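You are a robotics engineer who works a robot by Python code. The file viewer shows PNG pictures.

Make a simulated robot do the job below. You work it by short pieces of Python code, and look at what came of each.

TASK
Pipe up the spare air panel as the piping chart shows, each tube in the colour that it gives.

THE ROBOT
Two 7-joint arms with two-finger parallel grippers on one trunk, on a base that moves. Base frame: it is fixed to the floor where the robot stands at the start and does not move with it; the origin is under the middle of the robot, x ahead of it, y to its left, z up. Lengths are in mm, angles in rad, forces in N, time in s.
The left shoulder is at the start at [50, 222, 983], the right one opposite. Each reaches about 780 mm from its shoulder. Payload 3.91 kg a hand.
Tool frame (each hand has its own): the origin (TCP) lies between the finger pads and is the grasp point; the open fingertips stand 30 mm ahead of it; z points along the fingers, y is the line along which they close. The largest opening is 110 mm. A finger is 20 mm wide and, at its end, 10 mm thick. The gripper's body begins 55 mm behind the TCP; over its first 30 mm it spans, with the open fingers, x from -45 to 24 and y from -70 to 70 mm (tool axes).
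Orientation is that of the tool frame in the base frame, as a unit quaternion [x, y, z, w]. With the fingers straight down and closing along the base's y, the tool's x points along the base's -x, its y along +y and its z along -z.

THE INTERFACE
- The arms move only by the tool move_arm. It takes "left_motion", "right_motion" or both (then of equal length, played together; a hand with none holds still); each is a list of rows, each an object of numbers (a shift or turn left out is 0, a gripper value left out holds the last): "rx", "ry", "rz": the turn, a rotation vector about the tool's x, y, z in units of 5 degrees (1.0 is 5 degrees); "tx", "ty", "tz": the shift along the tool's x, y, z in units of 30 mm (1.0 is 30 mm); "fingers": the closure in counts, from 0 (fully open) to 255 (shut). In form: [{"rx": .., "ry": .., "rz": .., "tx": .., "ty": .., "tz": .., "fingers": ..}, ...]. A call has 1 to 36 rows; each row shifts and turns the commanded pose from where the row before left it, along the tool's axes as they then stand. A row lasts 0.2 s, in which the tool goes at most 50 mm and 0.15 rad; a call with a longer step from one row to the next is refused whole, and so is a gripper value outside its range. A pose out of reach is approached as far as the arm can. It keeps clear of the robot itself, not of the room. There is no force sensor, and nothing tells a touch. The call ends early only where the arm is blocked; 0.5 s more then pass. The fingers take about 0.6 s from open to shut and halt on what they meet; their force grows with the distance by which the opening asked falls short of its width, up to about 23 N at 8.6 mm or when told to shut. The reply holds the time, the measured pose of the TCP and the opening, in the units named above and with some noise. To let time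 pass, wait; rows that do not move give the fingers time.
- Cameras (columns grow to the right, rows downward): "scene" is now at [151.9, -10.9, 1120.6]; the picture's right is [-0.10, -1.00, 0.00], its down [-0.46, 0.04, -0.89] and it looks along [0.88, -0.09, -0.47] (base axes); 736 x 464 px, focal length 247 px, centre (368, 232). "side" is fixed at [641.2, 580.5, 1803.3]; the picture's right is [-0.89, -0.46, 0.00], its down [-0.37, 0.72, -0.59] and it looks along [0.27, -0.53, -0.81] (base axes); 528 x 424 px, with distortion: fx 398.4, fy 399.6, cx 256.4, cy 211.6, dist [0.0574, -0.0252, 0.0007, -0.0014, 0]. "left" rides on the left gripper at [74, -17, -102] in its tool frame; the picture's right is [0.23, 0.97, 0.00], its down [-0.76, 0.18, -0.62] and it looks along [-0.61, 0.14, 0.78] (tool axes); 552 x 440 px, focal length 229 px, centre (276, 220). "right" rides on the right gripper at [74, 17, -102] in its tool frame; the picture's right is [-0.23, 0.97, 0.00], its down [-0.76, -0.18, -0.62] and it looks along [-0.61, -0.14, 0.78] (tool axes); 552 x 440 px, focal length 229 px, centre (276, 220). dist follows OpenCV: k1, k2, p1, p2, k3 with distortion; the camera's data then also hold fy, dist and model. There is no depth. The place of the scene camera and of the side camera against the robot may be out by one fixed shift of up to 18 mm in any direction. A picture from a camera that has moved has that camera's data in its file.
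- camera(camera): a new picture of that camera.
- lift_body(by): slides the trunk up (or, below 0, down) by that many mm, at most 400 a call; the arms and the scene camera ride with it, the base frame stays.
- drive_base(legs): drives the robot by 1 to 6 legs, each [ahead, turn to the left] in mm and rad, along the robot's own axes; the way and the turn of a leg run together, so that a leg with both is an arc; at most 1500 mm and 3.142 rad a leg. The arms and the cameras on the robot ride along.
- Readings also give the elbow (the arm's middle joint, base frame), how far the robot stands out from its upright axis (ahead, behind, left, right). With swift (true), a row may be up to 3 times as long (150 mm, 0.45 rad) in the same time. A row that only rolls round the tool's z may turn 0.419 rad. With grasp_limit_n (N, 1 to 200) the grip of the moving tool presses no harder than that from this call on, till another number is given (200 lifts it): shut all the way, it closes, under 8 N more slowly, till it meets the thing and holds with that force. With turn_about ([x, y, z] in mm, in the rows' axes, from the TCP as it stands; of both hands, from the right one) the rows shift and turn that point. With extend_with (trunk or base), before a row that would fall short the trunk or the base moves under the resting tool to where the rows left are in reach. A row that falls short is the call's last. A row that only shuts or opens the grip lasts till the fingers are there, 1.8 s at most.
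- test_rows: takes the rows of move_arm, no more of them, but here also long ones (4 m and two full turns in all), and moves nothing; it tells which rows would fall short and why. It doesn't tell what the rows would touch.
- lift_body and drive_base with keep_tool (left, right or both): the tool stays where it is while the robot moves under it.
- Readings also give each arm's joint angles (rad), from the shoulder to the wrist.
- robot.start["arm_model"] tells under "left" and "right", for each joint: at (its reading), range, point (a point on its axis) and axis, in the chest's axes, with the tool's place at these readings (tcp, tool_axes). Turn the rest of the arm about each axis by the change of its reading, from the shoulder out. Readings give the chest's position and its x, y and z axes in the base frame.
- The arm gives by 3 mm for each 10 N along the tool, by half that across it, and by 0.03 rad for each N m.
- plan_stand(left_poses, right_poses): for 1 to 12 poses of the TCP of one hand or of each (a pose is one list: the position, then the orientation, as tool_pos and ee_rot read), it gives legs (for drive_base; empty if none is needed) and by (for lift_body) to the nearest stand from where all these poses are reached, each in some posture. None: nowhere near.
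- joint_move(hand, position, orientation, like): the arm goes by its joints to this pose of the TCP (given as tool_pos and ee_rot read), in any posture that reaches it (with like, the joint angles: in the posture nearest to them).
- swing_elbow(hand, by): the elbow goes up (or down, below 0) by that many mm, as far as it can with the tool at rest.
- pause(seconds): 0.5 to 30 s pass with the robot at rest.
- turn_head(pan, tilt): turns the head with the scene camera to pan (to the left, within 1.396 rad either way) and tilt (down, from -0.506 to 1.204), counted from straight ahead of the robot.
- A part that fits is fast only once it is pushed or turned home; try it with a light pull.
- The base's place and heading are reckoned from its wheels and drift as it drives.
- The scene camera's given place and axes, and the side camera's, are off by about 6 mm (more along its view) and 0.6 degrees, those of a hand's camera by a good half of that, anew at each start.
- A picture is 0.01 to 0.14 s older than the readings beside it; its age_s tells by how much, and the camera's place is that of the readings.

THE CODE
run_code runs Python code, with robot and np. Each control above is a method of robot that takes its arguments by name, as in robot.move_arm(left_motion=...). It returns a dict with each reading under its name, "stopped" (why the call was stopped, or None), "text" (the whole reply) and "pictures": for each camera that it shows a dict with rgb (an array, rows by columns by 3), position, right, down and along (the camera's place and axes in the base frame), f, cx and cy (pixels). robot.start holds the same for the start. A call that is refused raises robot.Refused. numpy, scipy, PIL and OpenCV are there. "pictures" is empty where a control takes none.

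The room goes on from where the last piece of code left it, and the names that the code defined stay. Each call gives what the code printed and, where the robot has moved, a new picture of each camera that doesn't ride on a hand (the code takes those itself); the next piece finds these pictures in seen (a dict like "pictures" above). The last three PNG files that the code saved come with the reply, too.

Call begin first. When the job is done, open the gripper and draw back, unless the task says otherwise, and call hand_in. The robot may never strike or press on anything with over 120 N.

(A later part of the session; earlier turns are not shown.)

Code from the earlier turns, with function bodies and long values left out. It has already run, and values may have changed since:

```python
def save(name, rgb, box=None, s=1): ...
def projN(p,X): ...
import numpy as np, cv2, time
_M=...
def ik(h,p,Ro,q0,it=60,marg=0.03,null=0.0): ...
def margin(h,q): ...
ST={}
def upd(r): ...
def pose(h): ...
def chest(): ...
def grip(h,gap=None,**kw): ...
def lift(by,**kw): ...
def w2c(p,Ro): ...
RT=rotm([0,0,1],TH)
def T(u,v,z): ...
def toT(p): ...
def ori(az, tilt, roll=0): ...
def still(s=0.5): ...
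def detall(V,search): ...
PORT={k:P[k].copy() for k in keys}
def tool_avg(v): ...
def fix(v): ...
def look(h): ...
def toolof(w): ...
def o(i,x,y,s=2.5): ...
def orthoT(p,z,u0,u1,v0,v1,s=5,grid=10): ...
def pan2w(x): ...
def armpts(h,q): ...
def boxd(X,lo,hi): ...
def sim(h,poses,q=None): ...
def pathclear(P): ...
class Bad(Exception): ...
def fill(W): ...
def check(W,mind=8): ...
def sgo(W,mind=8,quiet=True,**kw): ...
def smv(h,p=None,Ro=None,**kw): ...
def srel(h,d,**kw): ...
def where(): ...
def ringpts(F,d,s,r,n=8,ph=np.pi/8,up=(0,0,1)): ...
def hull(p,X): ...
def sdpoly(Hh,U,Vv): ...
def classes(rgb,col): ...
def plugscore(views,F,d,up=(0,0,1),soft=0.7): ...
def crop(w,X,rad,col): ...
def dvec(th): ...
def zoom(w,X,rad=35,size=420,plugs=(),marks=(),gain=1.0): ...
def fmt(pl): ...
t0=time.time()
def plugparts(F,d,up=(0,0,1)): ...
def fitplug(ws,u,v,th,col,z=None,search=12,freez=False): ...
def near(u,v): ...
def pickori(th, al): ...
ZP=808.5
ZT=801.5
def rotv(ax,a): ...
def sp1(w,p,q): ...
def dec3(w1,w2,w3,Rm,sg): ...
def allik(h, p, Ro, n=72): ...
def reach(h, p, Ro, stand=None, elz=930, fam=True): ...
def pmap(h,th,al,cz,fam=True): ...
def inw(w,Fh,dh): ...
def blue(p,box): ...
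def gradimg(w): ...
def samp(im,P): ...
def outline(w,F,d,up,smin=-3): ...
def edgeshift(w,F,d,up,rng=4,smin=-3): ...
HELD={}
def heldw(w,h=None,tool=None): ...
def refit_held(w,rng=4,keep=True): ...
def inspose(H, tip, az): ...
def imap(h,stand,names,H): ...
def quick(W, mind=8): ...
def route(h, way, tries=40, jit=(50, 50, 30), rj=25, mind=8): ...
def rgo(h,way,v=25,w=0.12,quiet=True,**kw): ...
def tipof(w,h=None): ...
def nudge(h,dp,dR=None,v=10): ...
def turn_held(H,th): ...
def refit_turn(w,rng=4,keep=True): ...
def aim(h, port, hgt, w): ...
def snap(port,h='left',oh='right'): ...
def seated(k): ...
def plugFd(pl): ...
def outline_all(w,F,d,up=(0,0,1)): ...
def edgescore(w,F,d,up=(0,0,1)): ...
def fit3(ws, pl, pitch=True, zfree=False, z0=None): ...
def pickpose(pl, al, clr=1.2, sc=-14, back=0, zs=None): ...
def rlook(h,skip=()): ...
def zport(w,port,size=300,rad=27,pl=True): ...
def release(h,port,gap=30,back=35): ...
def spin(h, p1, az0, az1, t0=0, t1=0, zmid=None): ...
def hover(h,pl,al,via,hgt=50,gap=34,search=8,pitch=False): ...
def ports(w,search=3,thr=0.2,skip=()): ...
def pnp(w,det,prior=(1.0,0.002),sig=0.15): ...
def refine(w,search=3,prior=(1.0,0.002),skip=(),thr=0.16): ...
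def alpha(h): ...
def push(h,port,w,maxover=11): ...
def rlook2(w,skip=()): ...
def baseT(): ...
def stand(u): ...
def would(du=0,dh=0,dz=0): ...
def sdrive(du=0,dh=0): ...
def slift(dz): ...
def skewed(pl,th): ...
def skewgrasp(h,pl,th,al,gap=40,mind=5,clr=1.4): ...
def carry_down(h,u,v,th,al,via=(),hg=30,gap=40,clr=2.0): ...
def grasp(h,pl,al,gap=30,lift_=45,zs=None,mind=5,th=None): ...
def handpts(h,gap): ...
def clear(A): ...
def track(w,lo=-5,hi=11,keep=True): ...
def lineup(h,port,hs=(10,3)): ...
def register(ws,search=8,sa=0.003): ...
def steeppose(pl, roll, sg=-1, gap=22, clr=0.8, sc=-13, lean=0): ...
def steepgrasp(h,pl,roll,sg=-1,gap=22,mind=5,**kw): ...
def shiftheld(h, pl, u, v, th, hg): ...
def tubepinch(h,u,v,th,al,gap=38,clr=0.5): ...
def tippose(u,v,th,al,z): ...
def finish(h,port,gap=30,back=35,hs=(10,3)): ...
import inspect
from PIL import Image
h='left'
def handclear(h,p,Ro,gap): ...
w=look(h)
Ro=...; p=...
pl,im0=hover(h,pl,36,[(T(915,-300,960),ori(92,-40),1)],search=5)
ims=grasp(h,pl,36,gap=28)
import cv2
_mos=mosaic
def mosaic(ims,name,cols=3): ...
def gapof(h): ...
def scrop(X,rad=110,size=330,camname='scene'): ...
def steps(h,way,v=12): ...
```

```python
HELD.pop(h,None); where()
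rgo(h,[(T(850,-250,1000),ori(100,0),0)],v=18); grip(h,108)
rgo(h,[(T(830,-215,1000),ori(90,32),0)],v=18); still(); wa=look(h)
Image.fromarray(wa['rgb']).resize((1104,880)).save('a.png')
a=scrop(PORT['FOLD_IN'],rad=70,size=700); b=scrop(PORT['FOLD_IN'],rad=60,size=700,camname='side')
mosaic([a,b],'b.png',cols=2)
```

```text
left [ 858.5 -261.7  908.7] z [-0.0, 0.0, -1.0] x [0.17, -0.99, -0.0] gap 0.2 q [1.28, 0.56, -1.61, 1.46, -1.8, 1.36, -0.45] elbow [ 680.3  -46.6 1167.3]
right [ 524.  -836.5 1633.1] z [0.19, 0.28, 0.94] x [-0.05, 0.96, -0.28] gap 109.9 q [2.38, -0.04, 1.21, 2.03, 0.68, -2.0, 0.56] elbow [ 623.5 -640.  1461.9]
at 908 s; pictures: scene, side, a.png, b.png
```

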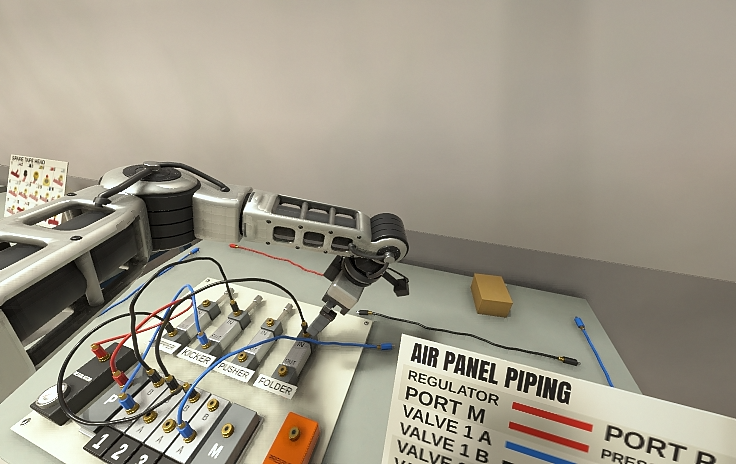

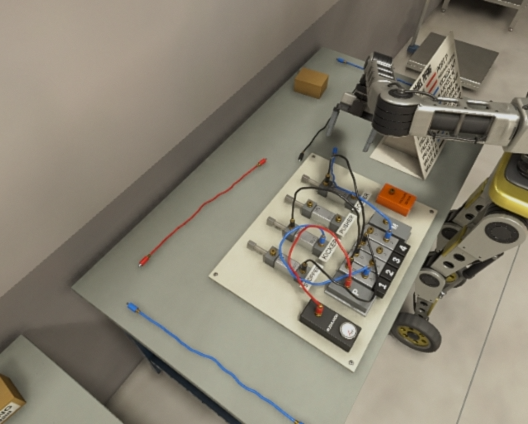

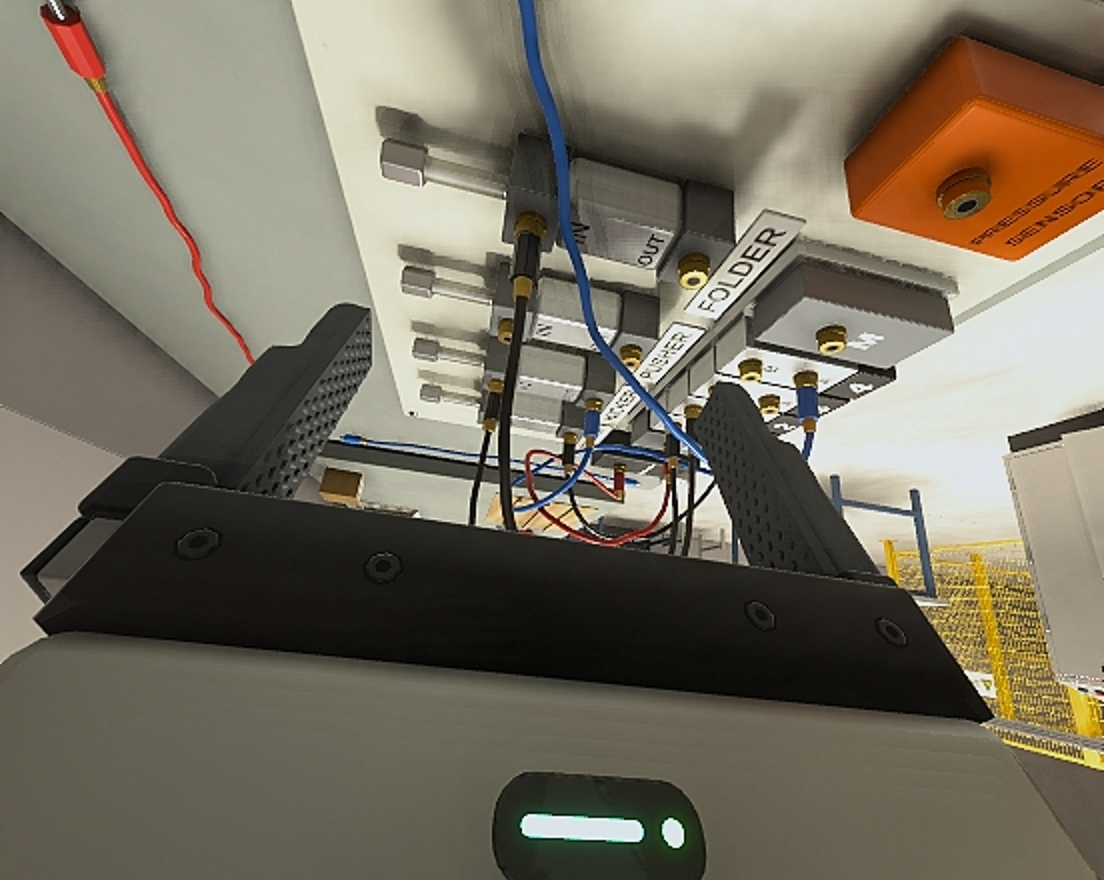

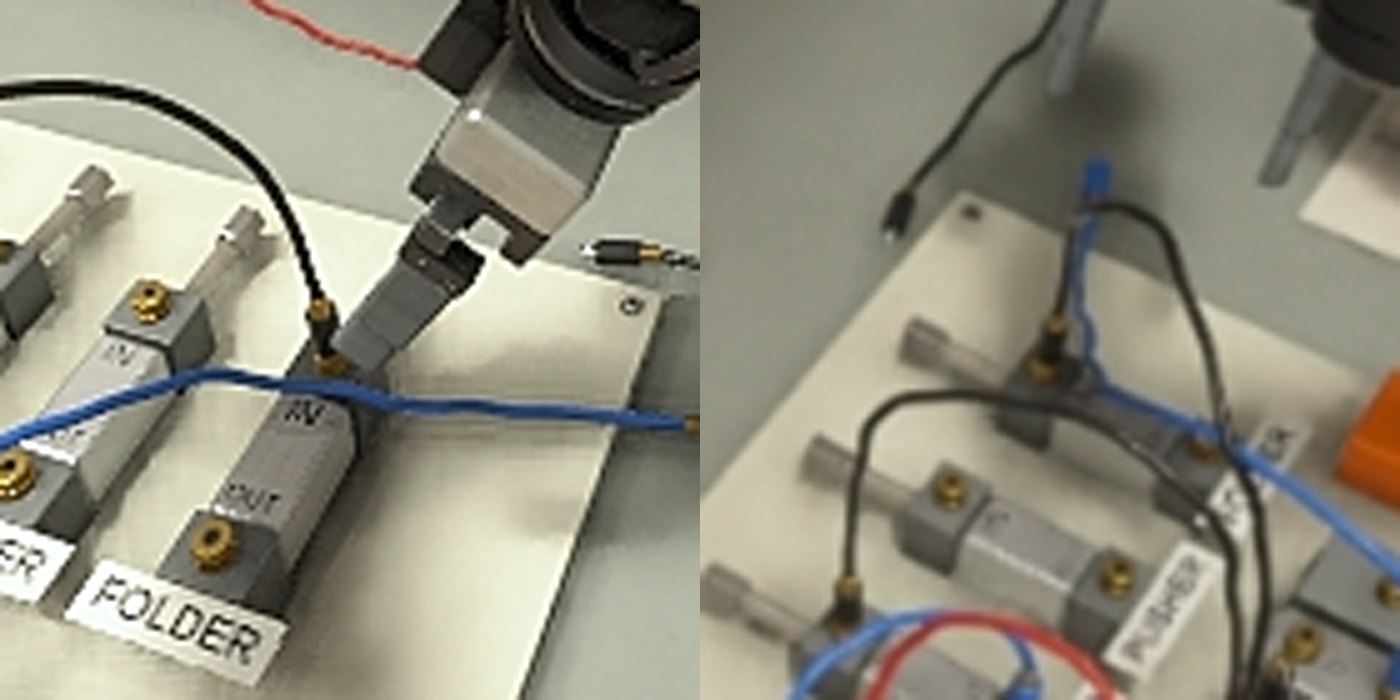

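```python
print([k for k in ST.keys()])
grip(h,60)
rgo(h,[(T(880,-275,1000),ori(105,-15),0)],v=18); still(); w=look(h)
save('b.png',orthoT(w,ZP,820,980,-380,-220,5,10))
```

```text
['stopped', 'clock', 'left_tool_pos', 'left_ee_rot', 'left_finger_gap', 'left_joint angles', 'left_elbow', 'right_tool_pos', 'right_ee_rot', 'right_finger_gap', 'right_joint angles', 'right_elbow', 'trunk travel left (down, up)', 'robot x, y, heading', 'stands out', 'chest position', 'chest axes', 'head pan, tilt', "left joints allow a turn about the tool's z of", 'taken', "right joints allow a turn about the tool's z of", 'right hand out of reach, approached as far as the arm can', 'stopped in leg 1']
at 911 s; pictures: scene, side, b.png
```

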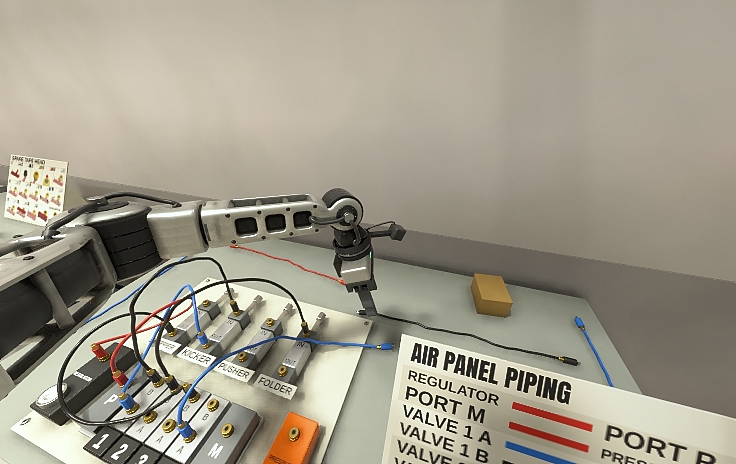

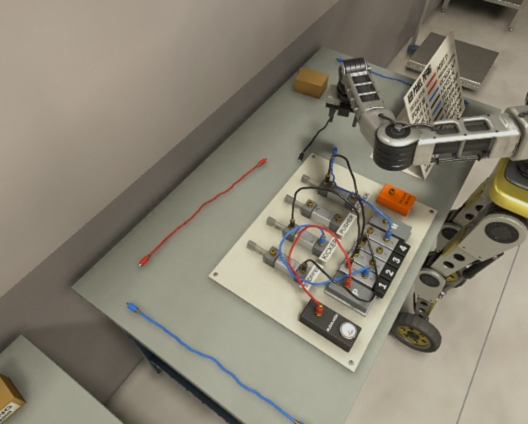

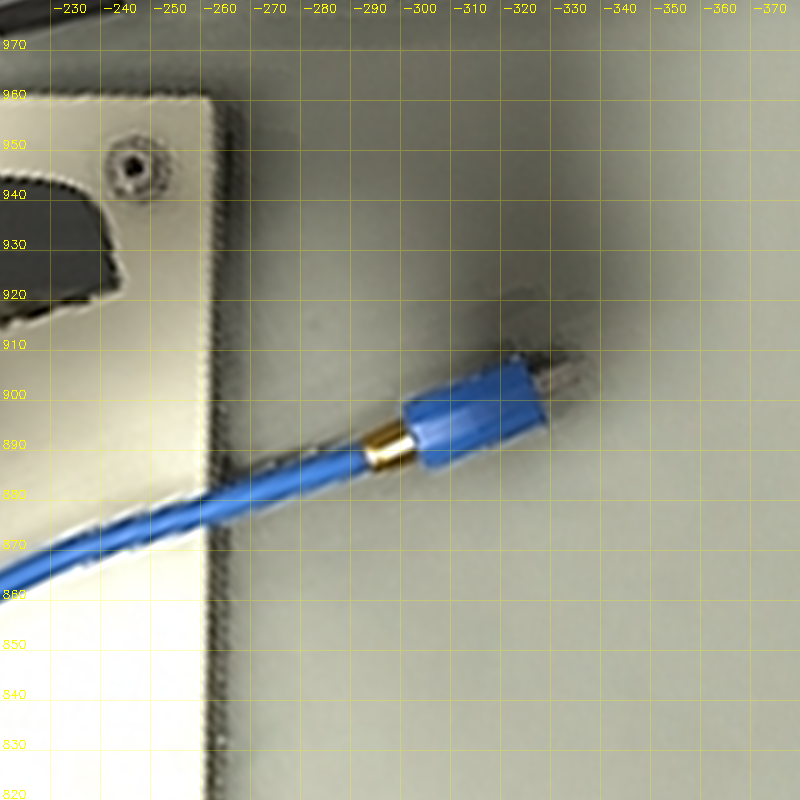

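```python
pl=fitplug([w],897,-315,-70,'blue',search=5); pl=fit3([w],pl,pitch=False); print(fmt(pl))
p,Ro=pickpose(pl,36); print(handclear(h,p,Ro,30))
pl,im0=hover(h,pl,36,[],search=5)
ims=grasp(h,pl,36,gap=28,lift_=25)
mosaic([im0]+ims,'b.png',cols=4)
def steps(h,way,v=12,cols=None,stopq=3.5):
    A=[];B=[]; g0=ST[h+'_finger_gap']; good=True
    for p,Ro in way:
        rgo(h,[(p,Ro,0)],v=v,mind=4); still(0.5); w=look(h); t=track(w,keep=False); g=ST[h+'_finger_gap']
        print(toT(pose(h)[0]).round(0),t,'gap',g)
        A.append(zoom(w,heldw(w)[0]-16*heldw(w)[1],size=260,rad=35,gain=1.4,plugs=[heldw(w)])); B.append(scrop(pose(h)[0]+RT@[-30,50,0],rad=100,size=260))
        if abs(g-g0)>0.7 or abs(float(t.split()[1]))>6: print('stop'); good=False; break
    mosaic(A+B,'a.png',cols=len(A)); return good
p0,_=pose(h); t0=toT(p0); print(t0)
steps(h,[(T(t0[0],t0[1],z),ori(110,t)) for z,t in ((855,-40),(860,-25),(865,-15),(868,-5),(868,5))])
```

```text
{'u': 897.2, 'v': -314.7, 'th': -68.1, 'pit': 0.0, 'z': 808.5, 'col': 'blue', 'score': 6.1}
(np.float64(-9.8), [0.0, 0.0, -190.0, 50.0], [833.0, -156.0, 940.0])
{'u': 897.4, 'v': -315.7, 'th': -68.4, 'pit': 0.0, 'z': 808.5, 'col': 'blue', 'score': 5.5}
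Traceback (most recent call last):
  File "code143", line 4, in <module>
    ims=grasp(h,pl,36,gap=28,lift_=25)
  File "code72", line 6, in grasp
    smv(h,p+off+[0,0,8],Ro,v=15,mind=mind); still()
    ~~~^^^^^^^^^^^^^^^^^^^^^^^^^^^^^^^^^^^
Bad: too close {'l_plugs': -2}
at 915 s; pictures: scene, side
```

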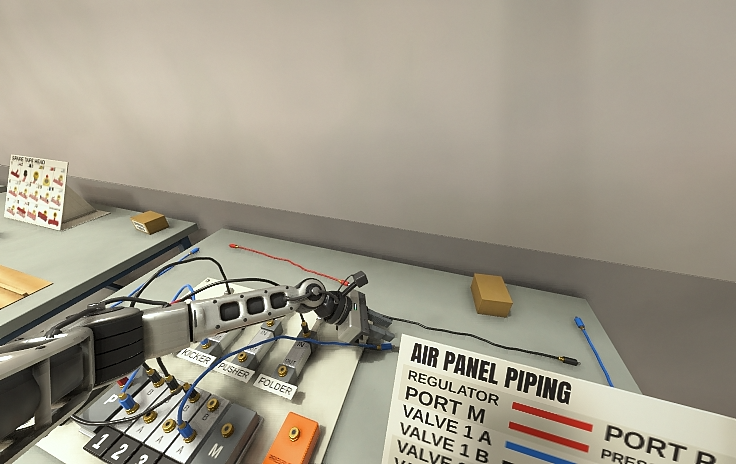

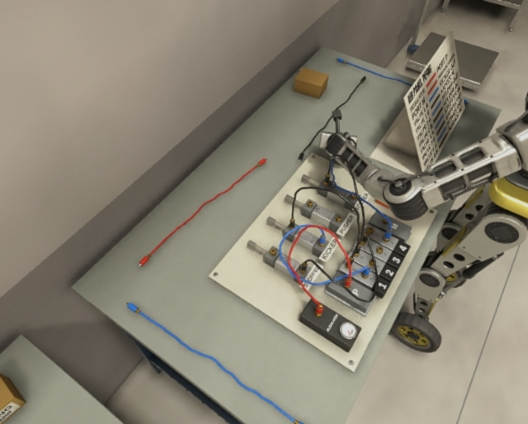

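```python
for al,sk in ((42,0),(44,0),(42,6),(44,5)):
    p,Ro=pickpose(skewed(pl,pl['th']+sk),al); print(al,sk,handclear(h,p,Ro,30))
th=pl['th']+4; al=43
p,Ro=pickpose(skewed(pl,th),al); rgo(h,[(p+[0,0,40],Ro,0)],v=15)
ims=grasp(h,pl,al,gap=28,lift_=25,th=th)
mosaic(ims,'b.png',cols=3)
def steps(h,way,v=12,cols=None,stopq=3.5):
    A=[];B=[]; g0=ST[h+'_finger_gap']; good=True
    for p,Ro in way:
        rgo(h,[(p,Ro,0)],v=v,mind=4); still(0.5); w=look(h); t=track(w,keep=False); g=ST[h+'_finger_gap']
        print(toT(pose(h)[0]).round(0),t,'gap',g)
        A.append(zoom(w,heldw(w)[0]-16*heldw(w)[1],size=260,rad=35,gain=1.4,plugs=[heldw(w)])); B.append(scrop(pose(h)[0]+RT@[-30,50,0],rad=100,size=260))
        if abs(g-g0)>0.7 or abs(float(t.split()[1]))>6: print('stop'); good=False; break
    mosaic(A+B,'a.png',cols=len(A)); return good
p0,_=pose(h); t0=toT(p0); print(t0)
steps(h,[(T(t0[0],t0[1],z),ori(115,t)) for z,t in ((858,-35),(862,-22),(865,-12),(868,-2),(868,8))])
```

```text
42 0 (np.float64(11.4), [0.0, 0.0, -190.0, 50.0], [840.0, -170.0, 957.0])
44 0 (np.float64(18.3), [0.0, 0.0, -190.0, 50.0], [841.0, -174.0, 963.0])
42 6 (np.float64(15.3), [0.0, 0.0, -190.0, 50.0], [825.0, -176.0, 957.0])
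44 5 (np.float64(21.1), [0.0, 0.0, -190.0, 50.0], [829.0, -180.0, 963.0])
gap 13.6 tcp z 830.2 want 830.5 F [ 3.1 -0.  35.3] shift [ 0.4 -0. ] q 4.9
turn turn -1.2 dy 0.0 q 5.5 alpha 41.7
[ 890.9 -301.6  854.5]
[ 892. -300.  858.] turn -1.2 dy 0.0 q 4.7 alpha 41.7 gap 13.6
[ 891. -302.  863.] turn 0.2 dy 0.0 q 5.0 alpha 41.7 gap 13.6
[ 890. -302.  864.] turn 1.0 dy 0.0 q 5.0 alpha 41.7 gap 13.6
[ 891. -301.  868.] turn -1.2 dy 0.0 q 5.8 alpha 41.7 gap 13.6
[ 890. -302.  869.] turn -3.5 dy 0.0 q 4.0 alpha 41.7 gap 13.6
at 928 s; pictures: scene, side, b.png, a.png
```

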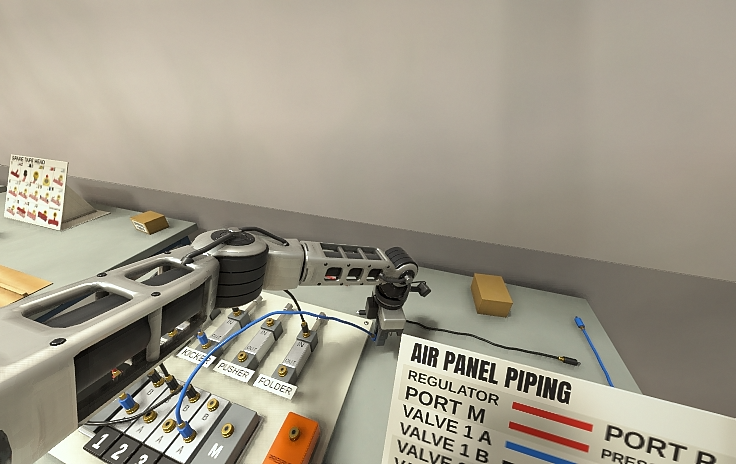

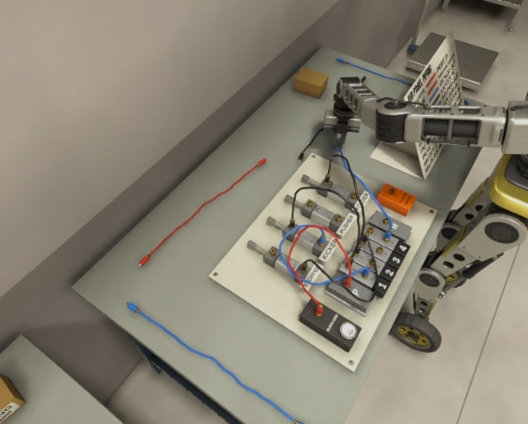

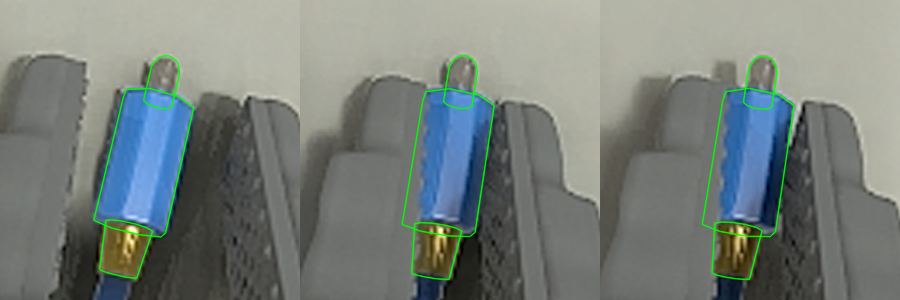

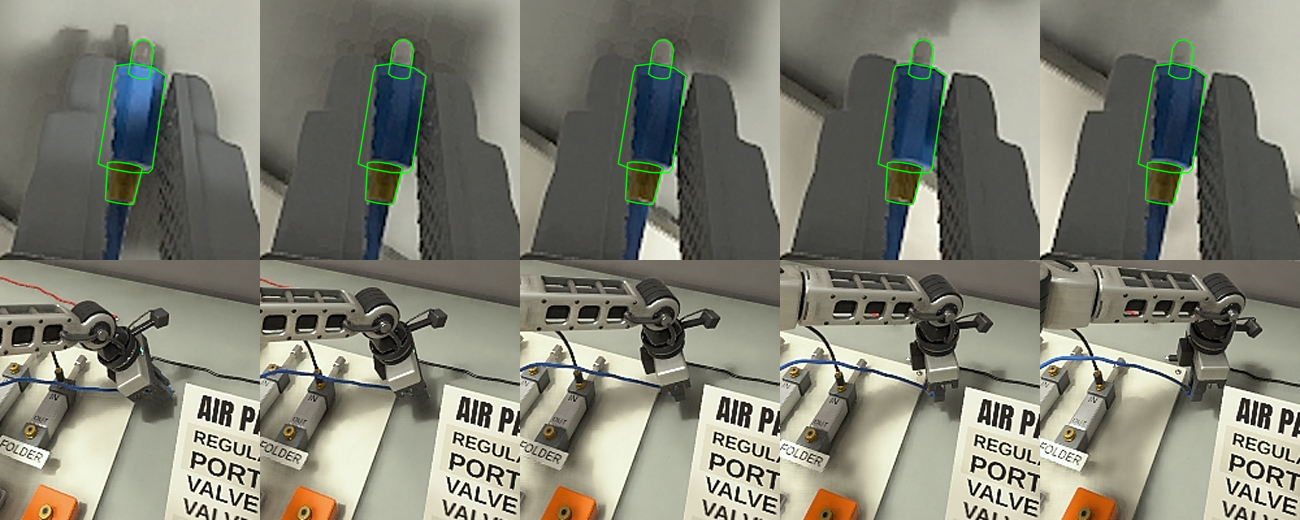

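```python
steps(h,[(T(885,-290,872),ori(115,20)),(T(870,-265,880),ori(110,28)),(T(850,-240,890),ori(105,32)),(T(825,-215,900),ori(100,35)),(T(795,-190,912),ori(95,38))],v=10)
```

```text
[ 886. -290.  872.] turn 1.0 dy 0.0 q 5.7 alpha 41.7 gap 13.6
[ 870. -264.  878.] turn -1.2 dy 0.0 q 6.6 alpha 41.7 gap 13.6
Traceback (most recent call last):
  File "code145", line 1, in <module>
    steps(h,[(T(885,-290,872),ori(115,20)),(T(870,-265,880),ori(110,28)),(T(850,-240,890),ori(105,32)),(T(825,-215,900),ori(100,35)),(T(795,-190,912),ori(95,38))],v=10)
    ~~~~~^^^^^^^^^^^^^^^^^^^^^^^^^^^^^^^^^^^^^^^^^^^^^^^^^^^^^^^^^^^^^^^^^^^^^^^^^^^^^^^^^^^^^^^^^^^^^^^^^^^^^^^^^^^^^^^^^^^^^^^^^^^^^^^^^^^^^^^^^^^^^^^^^^^^^^^^^^^^^^^
  File "code144", line 10, in steps
    rgo(h,[(p,Ro,0)],v=v,mind=4); still(0.5); w=look(h); t=track(w,keep=False); g=ST[h+'_finger_gap']
    ~~~^^^^^^^^^^^^^^^^^^^^^^^^^
  File "code37", line 22, in rgo
    W=route(h,way,**kw)
  File "code37", line 20, in route
    raise Bad('no route: '+last)
Bad: no route: too close {'l_chart': 20}
at 931 s; pictures: scene, side
```

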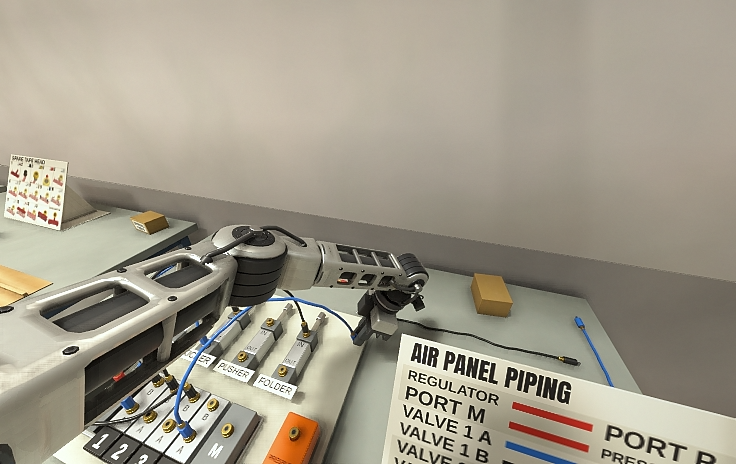

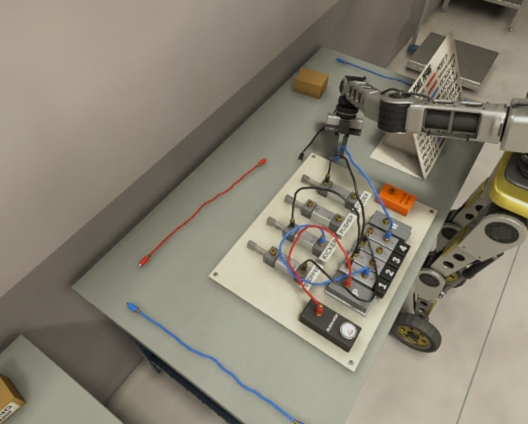

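```python
steps(h,[(T(855,-232,892),ori(112,22)),(T(825,-200,905),ori(108,22)),(T(795,-170,920),ori(100,26)),(T(770,-135,930),ori(92,32))],v=10)
```

```text
[ 853. -232.  894.] turn -1.2 dy 0.0 q 6.5 alpha 41.7 gap 13.6
[ 826. -202.  906.] turn 1.8 dy 0.0 q 5.8 alpha 41.7 gap 13.6
[ 795. -169.  918.] turn -0.5 dy 0.0 q 5.1 alpha 41.7 gap 13.6
[ 773. -135.  930.] turn 1.0 dy 0.0 q 5.2 alpha 41.7 gap 13.6
at 939 s; pictures: scene, side, a.png
```

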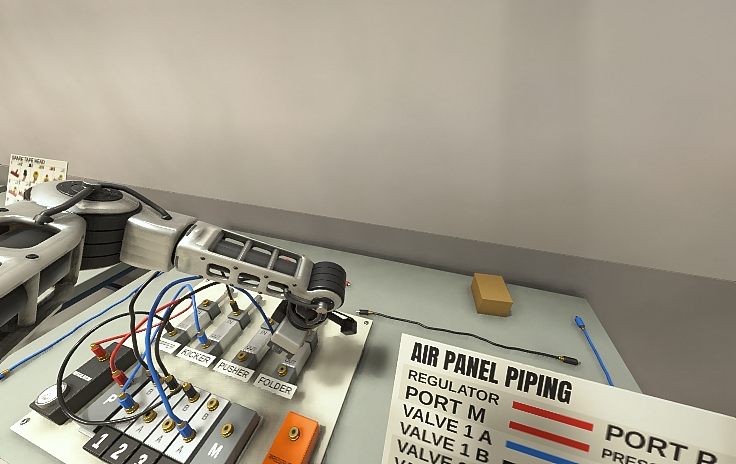

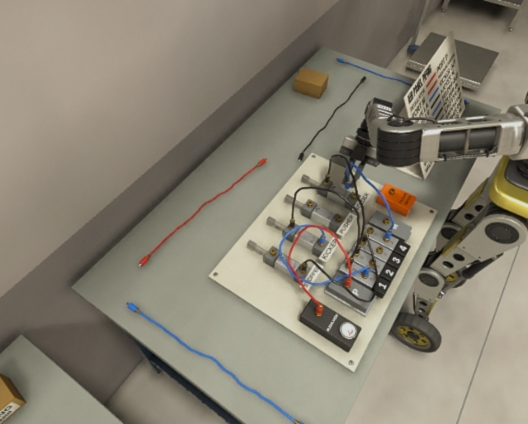

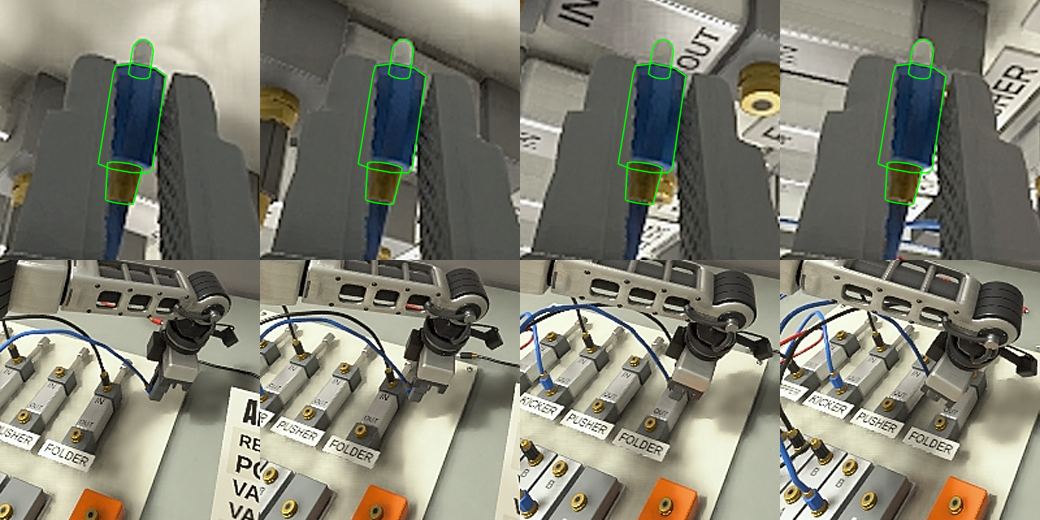

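```python
H=HELD[h]; az=85
p,Ro=inspose(H,PORT['PUSH_OUT']+[0,0,25],az)
steps(h,[(T(755,-95,932),ori(88,38)),(p,Ro)],v=10)
w=look(h); register([w],search=10,sa=0.02); w=rlook(h); print(track(w,keep=False)); print(w['det'].keys())
Image.fromarray(w['rgb']).resize((1104,880)).save('b.png')
```

```text
[753. -94. 933.] turn -0.5 dy 0.0 q 5.8 alpha 41.7 gap 13.6
[745. -54. 928.] turn -3.5 dy 0.0 q 5.5 alpha 41.7 gap 13.6
panel [607.9  22.1 865.3] ang -0.1389 n [4] res 0.17
turn -3.5 dy 0.0 q 5.5 alpha 41.7
dict_keys(['3A', '4B', 'PUSH_OUT', 'PUSH_IN'])
at 942 s; pictures: scene, side, a.png, b.png
```

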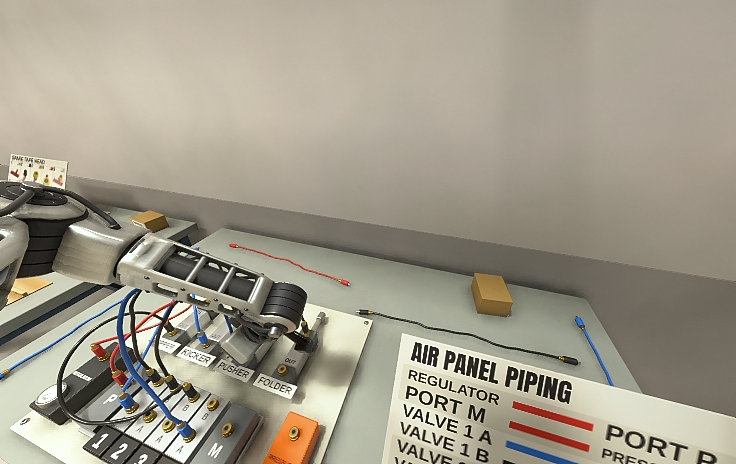

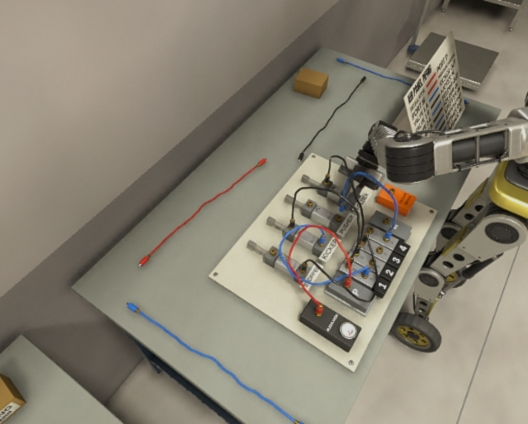

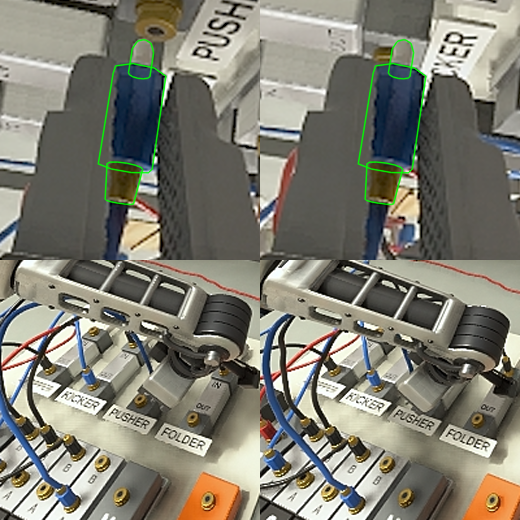

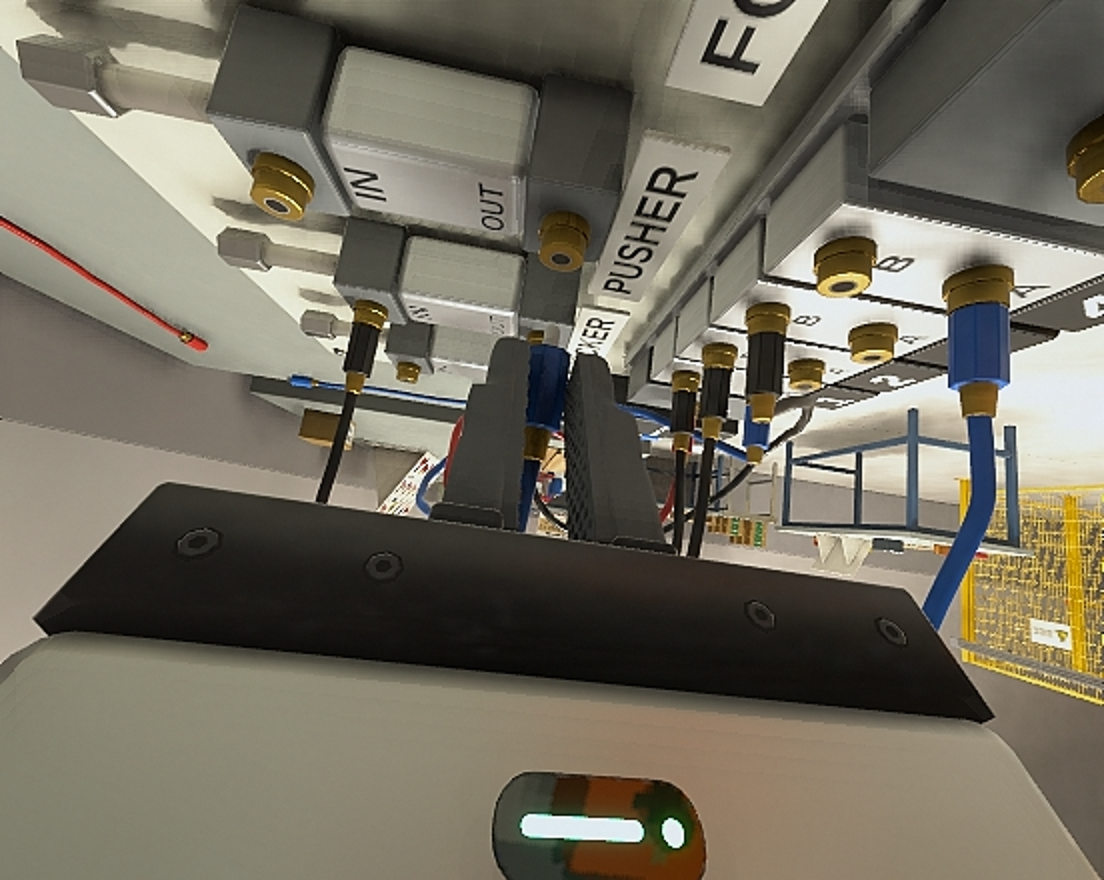

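```python
ok=finish('left','PUSH_OUT')
```

```text
hover [ 0.  -0.4 10. ] seen turn 0.2 dy 0.0 q 5.6 alpha 41.7 ports 4 True pnp [-0.4  1.2  0.5]
hover [ 0.3 -0.5  3. ] seen turn 0.2 dy 0.0 q 4.8 alpha 41.7 ports 4 True pnp [ 0.   1.4 -0. ]
-6 [ 0.1  0.3 -4. ] 2 | -11 [ 0.4 -0.1 -7.5] 1 | -15 [ 0.1  0.2 -9.8] 1 | press [ 0.2  0.3 -9.8] 1 | pull [ 0.5 -0.3 -9.4] 1 | gap 13.6
OK
at 955 s; pictures: scene, side, a.png
```

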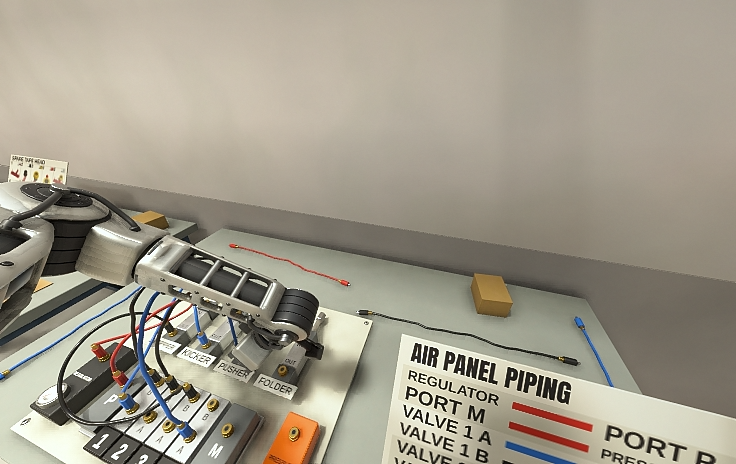

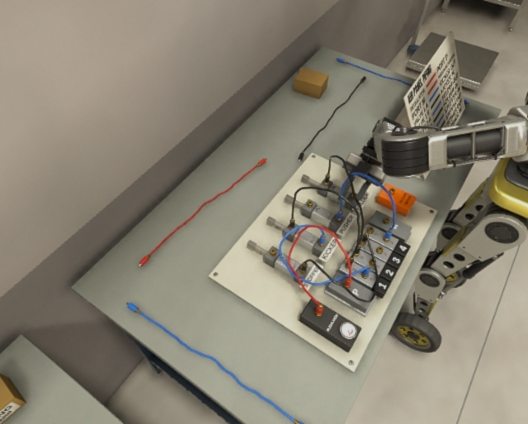

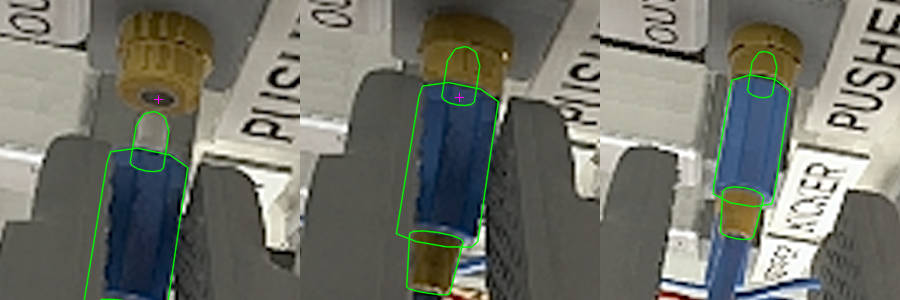

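```python
p,Ro=pose(h)
rgo(h,[(p+RT@np.array([0,-45,45.]),ori(85,35),0),(T(790,-200,1030),ori(100,10),1),(T(930,-260,1000),ori(100,0),0)],v=16,jit=(15,15,10),rj=8); grip(h,60); still(0.8)
w=look(h); Image.fromarray(w['rgb']).resize((1104,880)).save('a.png')
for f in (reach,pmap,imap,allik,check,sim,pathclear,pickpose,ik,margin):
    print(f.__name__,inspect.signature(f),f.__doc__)
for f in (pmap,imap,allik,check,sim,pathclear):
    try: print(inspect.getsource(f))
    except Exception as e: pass
```

```text
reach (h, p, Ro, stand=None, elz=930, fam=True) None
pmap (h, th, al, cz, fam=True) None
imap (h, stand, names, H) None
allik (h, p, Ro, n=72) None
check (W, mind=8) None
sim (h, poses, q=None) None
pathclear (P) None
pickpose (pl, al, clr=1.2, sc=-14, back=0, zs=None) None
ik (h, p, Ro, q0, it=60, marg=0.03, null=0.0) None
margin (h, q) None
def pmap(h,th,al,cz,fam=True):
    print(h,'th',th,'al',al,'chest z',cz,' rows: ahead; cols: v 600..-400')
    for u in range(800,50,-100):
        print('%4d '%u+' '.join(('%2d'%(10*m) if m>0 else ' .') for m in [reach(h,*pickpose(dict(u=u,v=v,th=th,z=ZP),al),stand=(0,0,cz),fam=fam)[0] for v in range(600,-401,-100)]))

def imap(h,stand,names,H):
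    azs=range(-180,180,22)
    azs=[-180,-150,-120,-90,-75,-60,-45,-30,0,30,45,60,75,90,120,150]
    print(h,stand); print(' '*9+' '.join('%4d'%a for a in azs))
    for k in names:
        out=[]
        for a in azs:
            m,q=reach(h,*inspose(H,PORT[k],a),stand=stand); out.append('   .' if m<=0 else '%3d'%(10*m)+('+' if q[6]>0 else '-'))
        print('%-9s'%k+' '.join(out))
at 961 s; pictures: scene, side, a.png
```

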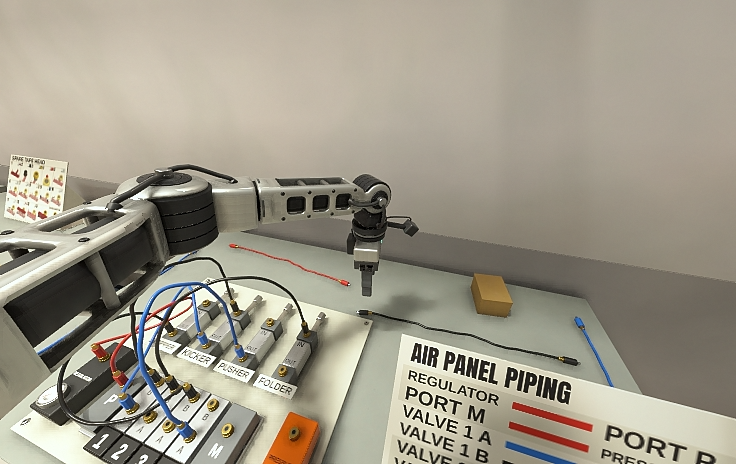

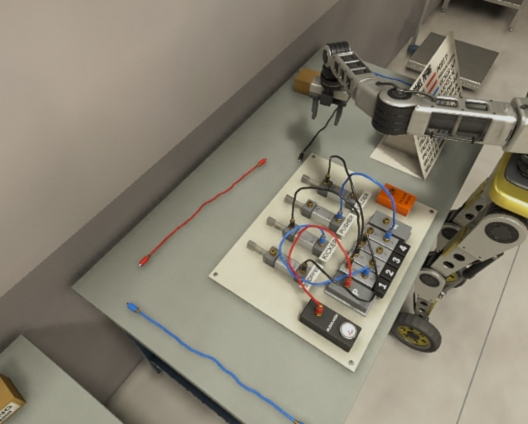

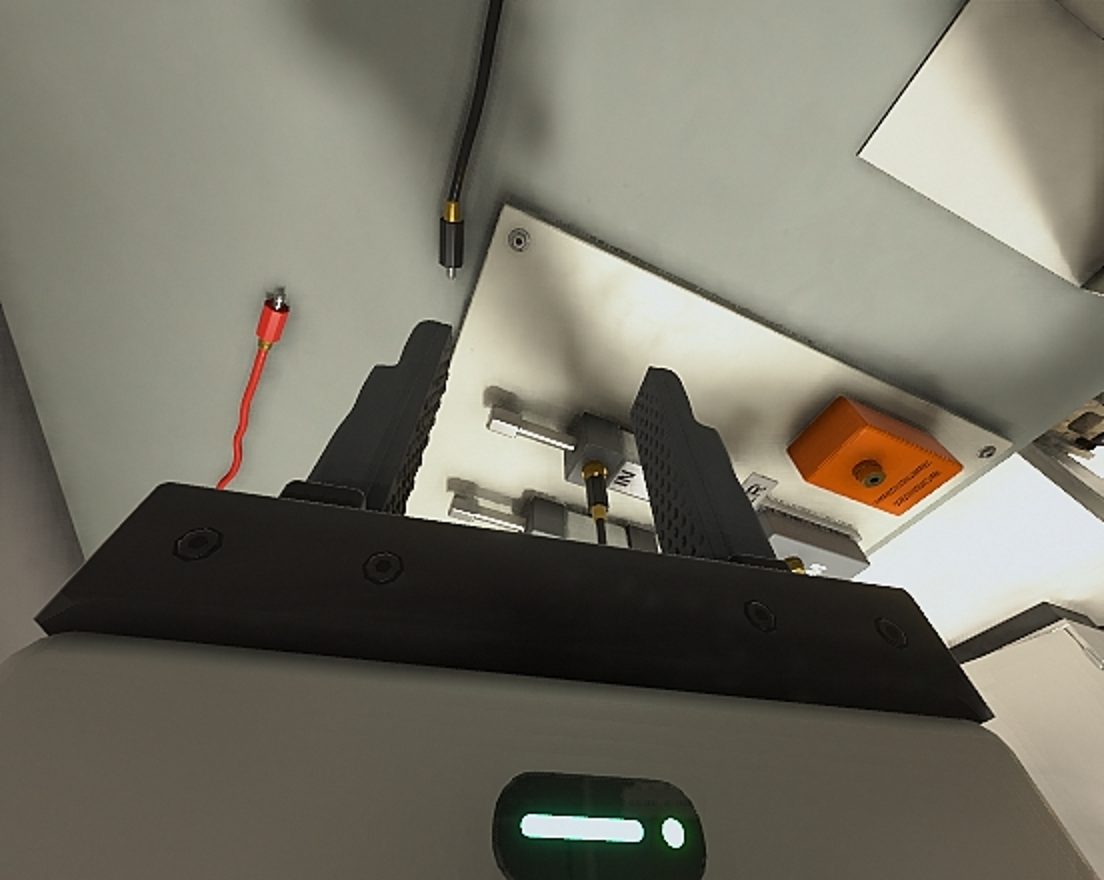

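```python
plL=fitplug([w],981,-231,100,'black',search=8); plL=fit3([w],plL,pitch=False); print(fmt(plL))
def feas(h,p,Ro,dz=0,du=0,dv=0,gap=30):
    old=ST['chest position']; c,Rc=chest(); ST['chest position']=c+RT@[du,dv,0]+[0,0,dz]
    try:
        pw,Rw=w2c(p,Ro); D=np.linalg.norm(pw-190*Rw[:,2]-_M[h]['pt'][1])
        if not 226<D<583: return 'D%d'%D
        m,q=reach(h,p,Ro)
        if m<=0: return 'no D%d'%D
        cl=clear(armpts(h,q)); cl.pop('table'); k=min(cl,key=cl.get)
        return 'm%.2f D%d %s %d j7 %.1f'%(m,D,k,cl[k],q[6])
    finally: ST['chest position']=old
for (u,v,th,z) in [(780,-230,170,ZP+10),(740,-232,180,ZP+10),(790,-300,180,ZP),(760,-295,190,ZP),(850,-300,210,ZP),(880,-330,230,ZP),(880,-330,250,ZP),(880,-330,270,ZP),(900,-300,-10,ZP),(900,-300,10,ZP),(900,-300,30,ZP),(900,-290,50,ZP),(860,-220,60,ZP+10),(860,-215,90,ZP+10)]:
    p,Ro=pickpose(dict(u=u,v=v,th=th,z=z),40,zs=z-7)
    print(u,v,th,[feas(h,p,Ro,dz) for dz in (0,-80,-160)])
```

```text
{'u': 981.8, 'v': -231.2, 'th': 104.0, 'pit': 0.0, 'z': 808.5, 'col': 'black', 'score': 6.6}
780 -230 170 ['D588', 'm0.17 D555 plugs 25 j7 -2.8', 'm0.16 D531 plugs 25 j7 -2.8']
740 -232 180 ['m0.31 D553 panel 3 j7 -2.7', 'm0.33 D517 panel 3 j7 -2.6', 'm0.29 D492 panel 3 j7 -2.5']
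790 -300 180 ['D611', 'm0.16 D577 panel 17 j7 -2.8', 'm0.18 D553 panel 17 j7 -2.6']
760 -295 190 ['m0.32 D577 panel 17 j7 -2.7', 'm0.35 D541 panel 17 j7 -2.5', 'm0.34 D516 panel 17 j7 -2.4']
850 -300 210 ['D634', 'D602', 'm0.16 D579 panel 17 j7 -2.4']
880 -330 230 ['D628', 'D595', 'm0.40 D572 panel 17 j7 -2.1']
880 -330 250 ['D585', 'm0.78 D550 panel 17 j7 -1.8', 'm0.78 D524 panel 17 j7 -1.7']
880 -330 270 ['m0.91 D538 plugs 14 j7 -1.7', 'm1.05 D499 plugs 14 j7 -1.4', 'm1.05 D471 plugs 14 j7 -1.2']
900 -300 -10 ['no D436', 'no D387', 'm0.10 D350 chart -5 j7 1.9']
900 -300 10 ['m0.30 D451 chart -32 j7 0.7', 'm0.19 D404 chart -32 j7 2.3', 'm0.31 D368 chart -32 j7 2.1']
900 -300 30 ['m0.36 D483 chart -78 j7 1.3', 'm0.36 D440 chart -78 j7 2.3', 'm0.44 D407 chart -78 j7 2.3']
900 -290 50 ['m0.41 D522 chart -56 j7 2.4', 'm0.41 D482 chart -52 j7 2.4', 'm0.37 D453 chart -51 j7 2.4']
860 -220 60 ['m0.40 D483 chart -59 j7 2.6', 'm0.34 D441 chart -59 j7 2.6', 'm0.32 D411 chart -59 j7 2.6']
860 -215 90 ['m0.35 D550 chart -6 j7 2.6', 'm0.29 D514 chart 0 j7 2.7', 'm0.25 D488 chart 0 j7 2.7']
at 961 s; pictures: none, as the robot has not moved
```

```python
im=orthoT(w,ZT+3,930,1030,-360,-200,5,10); save('b.png',im)
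# tube centre line near v=-285 from the picture
g=im.astype(float).mean(2); col=int((-200+288)*5); prof=g[:,col-8:col+8].mean(1); prof[:60]=255; prof[-100:]=255
r=np.argmin(np.convolve(prof,np.ones(25)/25,'same')[30:-30])+30; ut=1030-r/5; print('tube u',ut)
tp=dict(u=ut,v=-288,th=90,z=ZT+3,col='black')
p,Ro=steeppose(tp,10,-1,24); grip(h,24)
rgo(h,[(p+[0,0,40],Ro,0)],v=18); still(); w=look(h); save('a.png',zoom(w,T(ut,-288,ZT+3),rad=45,size=500,gain=1.2,marks=[T(ut,-288,ZT+3)]))
print(toT(p),toT(plugFd(tp)[0]))
```

```text
tube u 987.4
[ 981.9 -288.   835.5] [ 987.4 -275.   804.5]
at 965 s; pictures: scene, side, b.png, a.png
```

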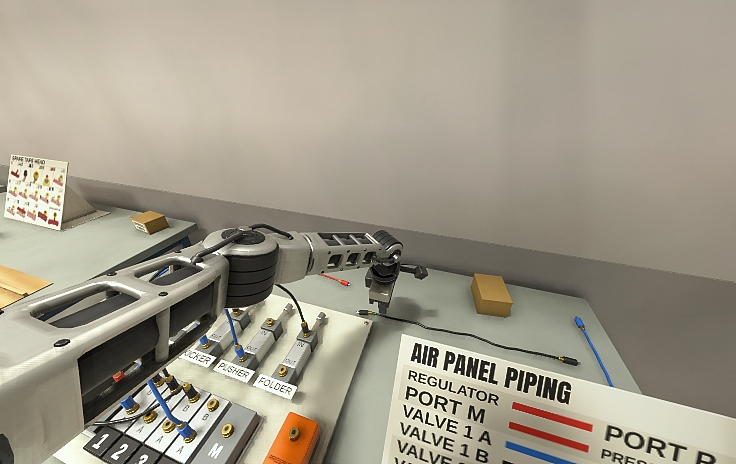

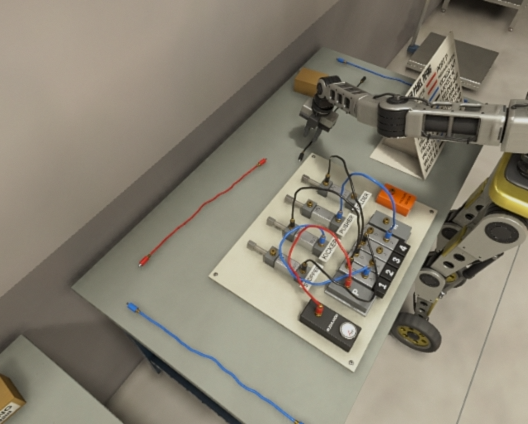

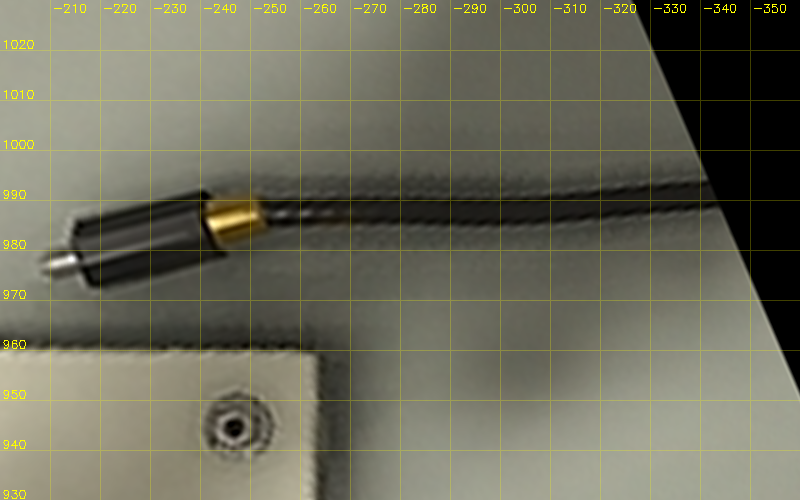

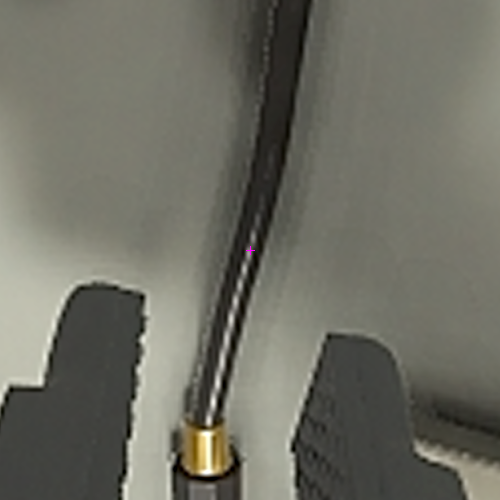

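```python
print(would(dz=-70))
lift(-70,keep_tool='left'); where()
p,Ro=steeppose(tp,3,-1,18,clr=0.7); grip(h,18)
rgo(h,[(p+[0,0,25],Ro,0)],v=15); still(); w=look(h); off=pose(h)[0]-toolof(w)[0]
smv(h,p+off+[0,0,8],Ro,v=10,mind=4); still(); w=look(h); nudge(h,p-toolof(w)[0],v=3); still(); w1=look(h)
g=grip(h)[0]; still(); w2=look(h); print('gap',g,toT(toolof(w2)[0]),toT(p))
ims=[zoom(x,T(ut,-280,ZT+3),size=400,rad=45,gain=1.4) for x in (w1,w2)]
if 3<g<8:
    nudge(h,np.array([0,0,4.]),v=4); nudge(h,RT@np.array([2,-68,0.]),v=10); nudge(h,RT@np.array([-35,-5,0.]),v=10); still(); nudge(h,np.array([0,0,-3.]),v=3)
    grip(h,22); nudge(h,RT@np.array([0,20,50.]),v=14); still(); w=look(h); ims.append(zoom(w,T(950,-310,ZP),size=400,rad=60,gain=1.3))
mosaic(ims,'a.png',cols=3)
```

```text
{'l_table': 47, 'l_panel': 36}
chest [321.9, -450.8, 1174.7] None
left [ 979.  -288.3  873.9] z [0.17, 0.01, -0.99] x [0.0, -1.0, -0.01] gap 24.5 q [1.43, 0.26, -1.73, 0.92, -1.68, 1.2, -0.85] elbow [ 719. -128. 1132.]
right [ 523.3 -837.  1562.3] z [0.19, 0.28, 0.94] x [-0.05, 0.96, -0.28] gap 109.9 q [2.37, -0.04, 1.22, 2.04, 0.69, -2.0, 0.57] elbow [ 626.1 -636.  1393.2]
gap 5.3 [ 985.4 -289.2  832.5] [ 985.9 -288.   833.1]
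at 979 s; pictures: scene, side, a.png
```

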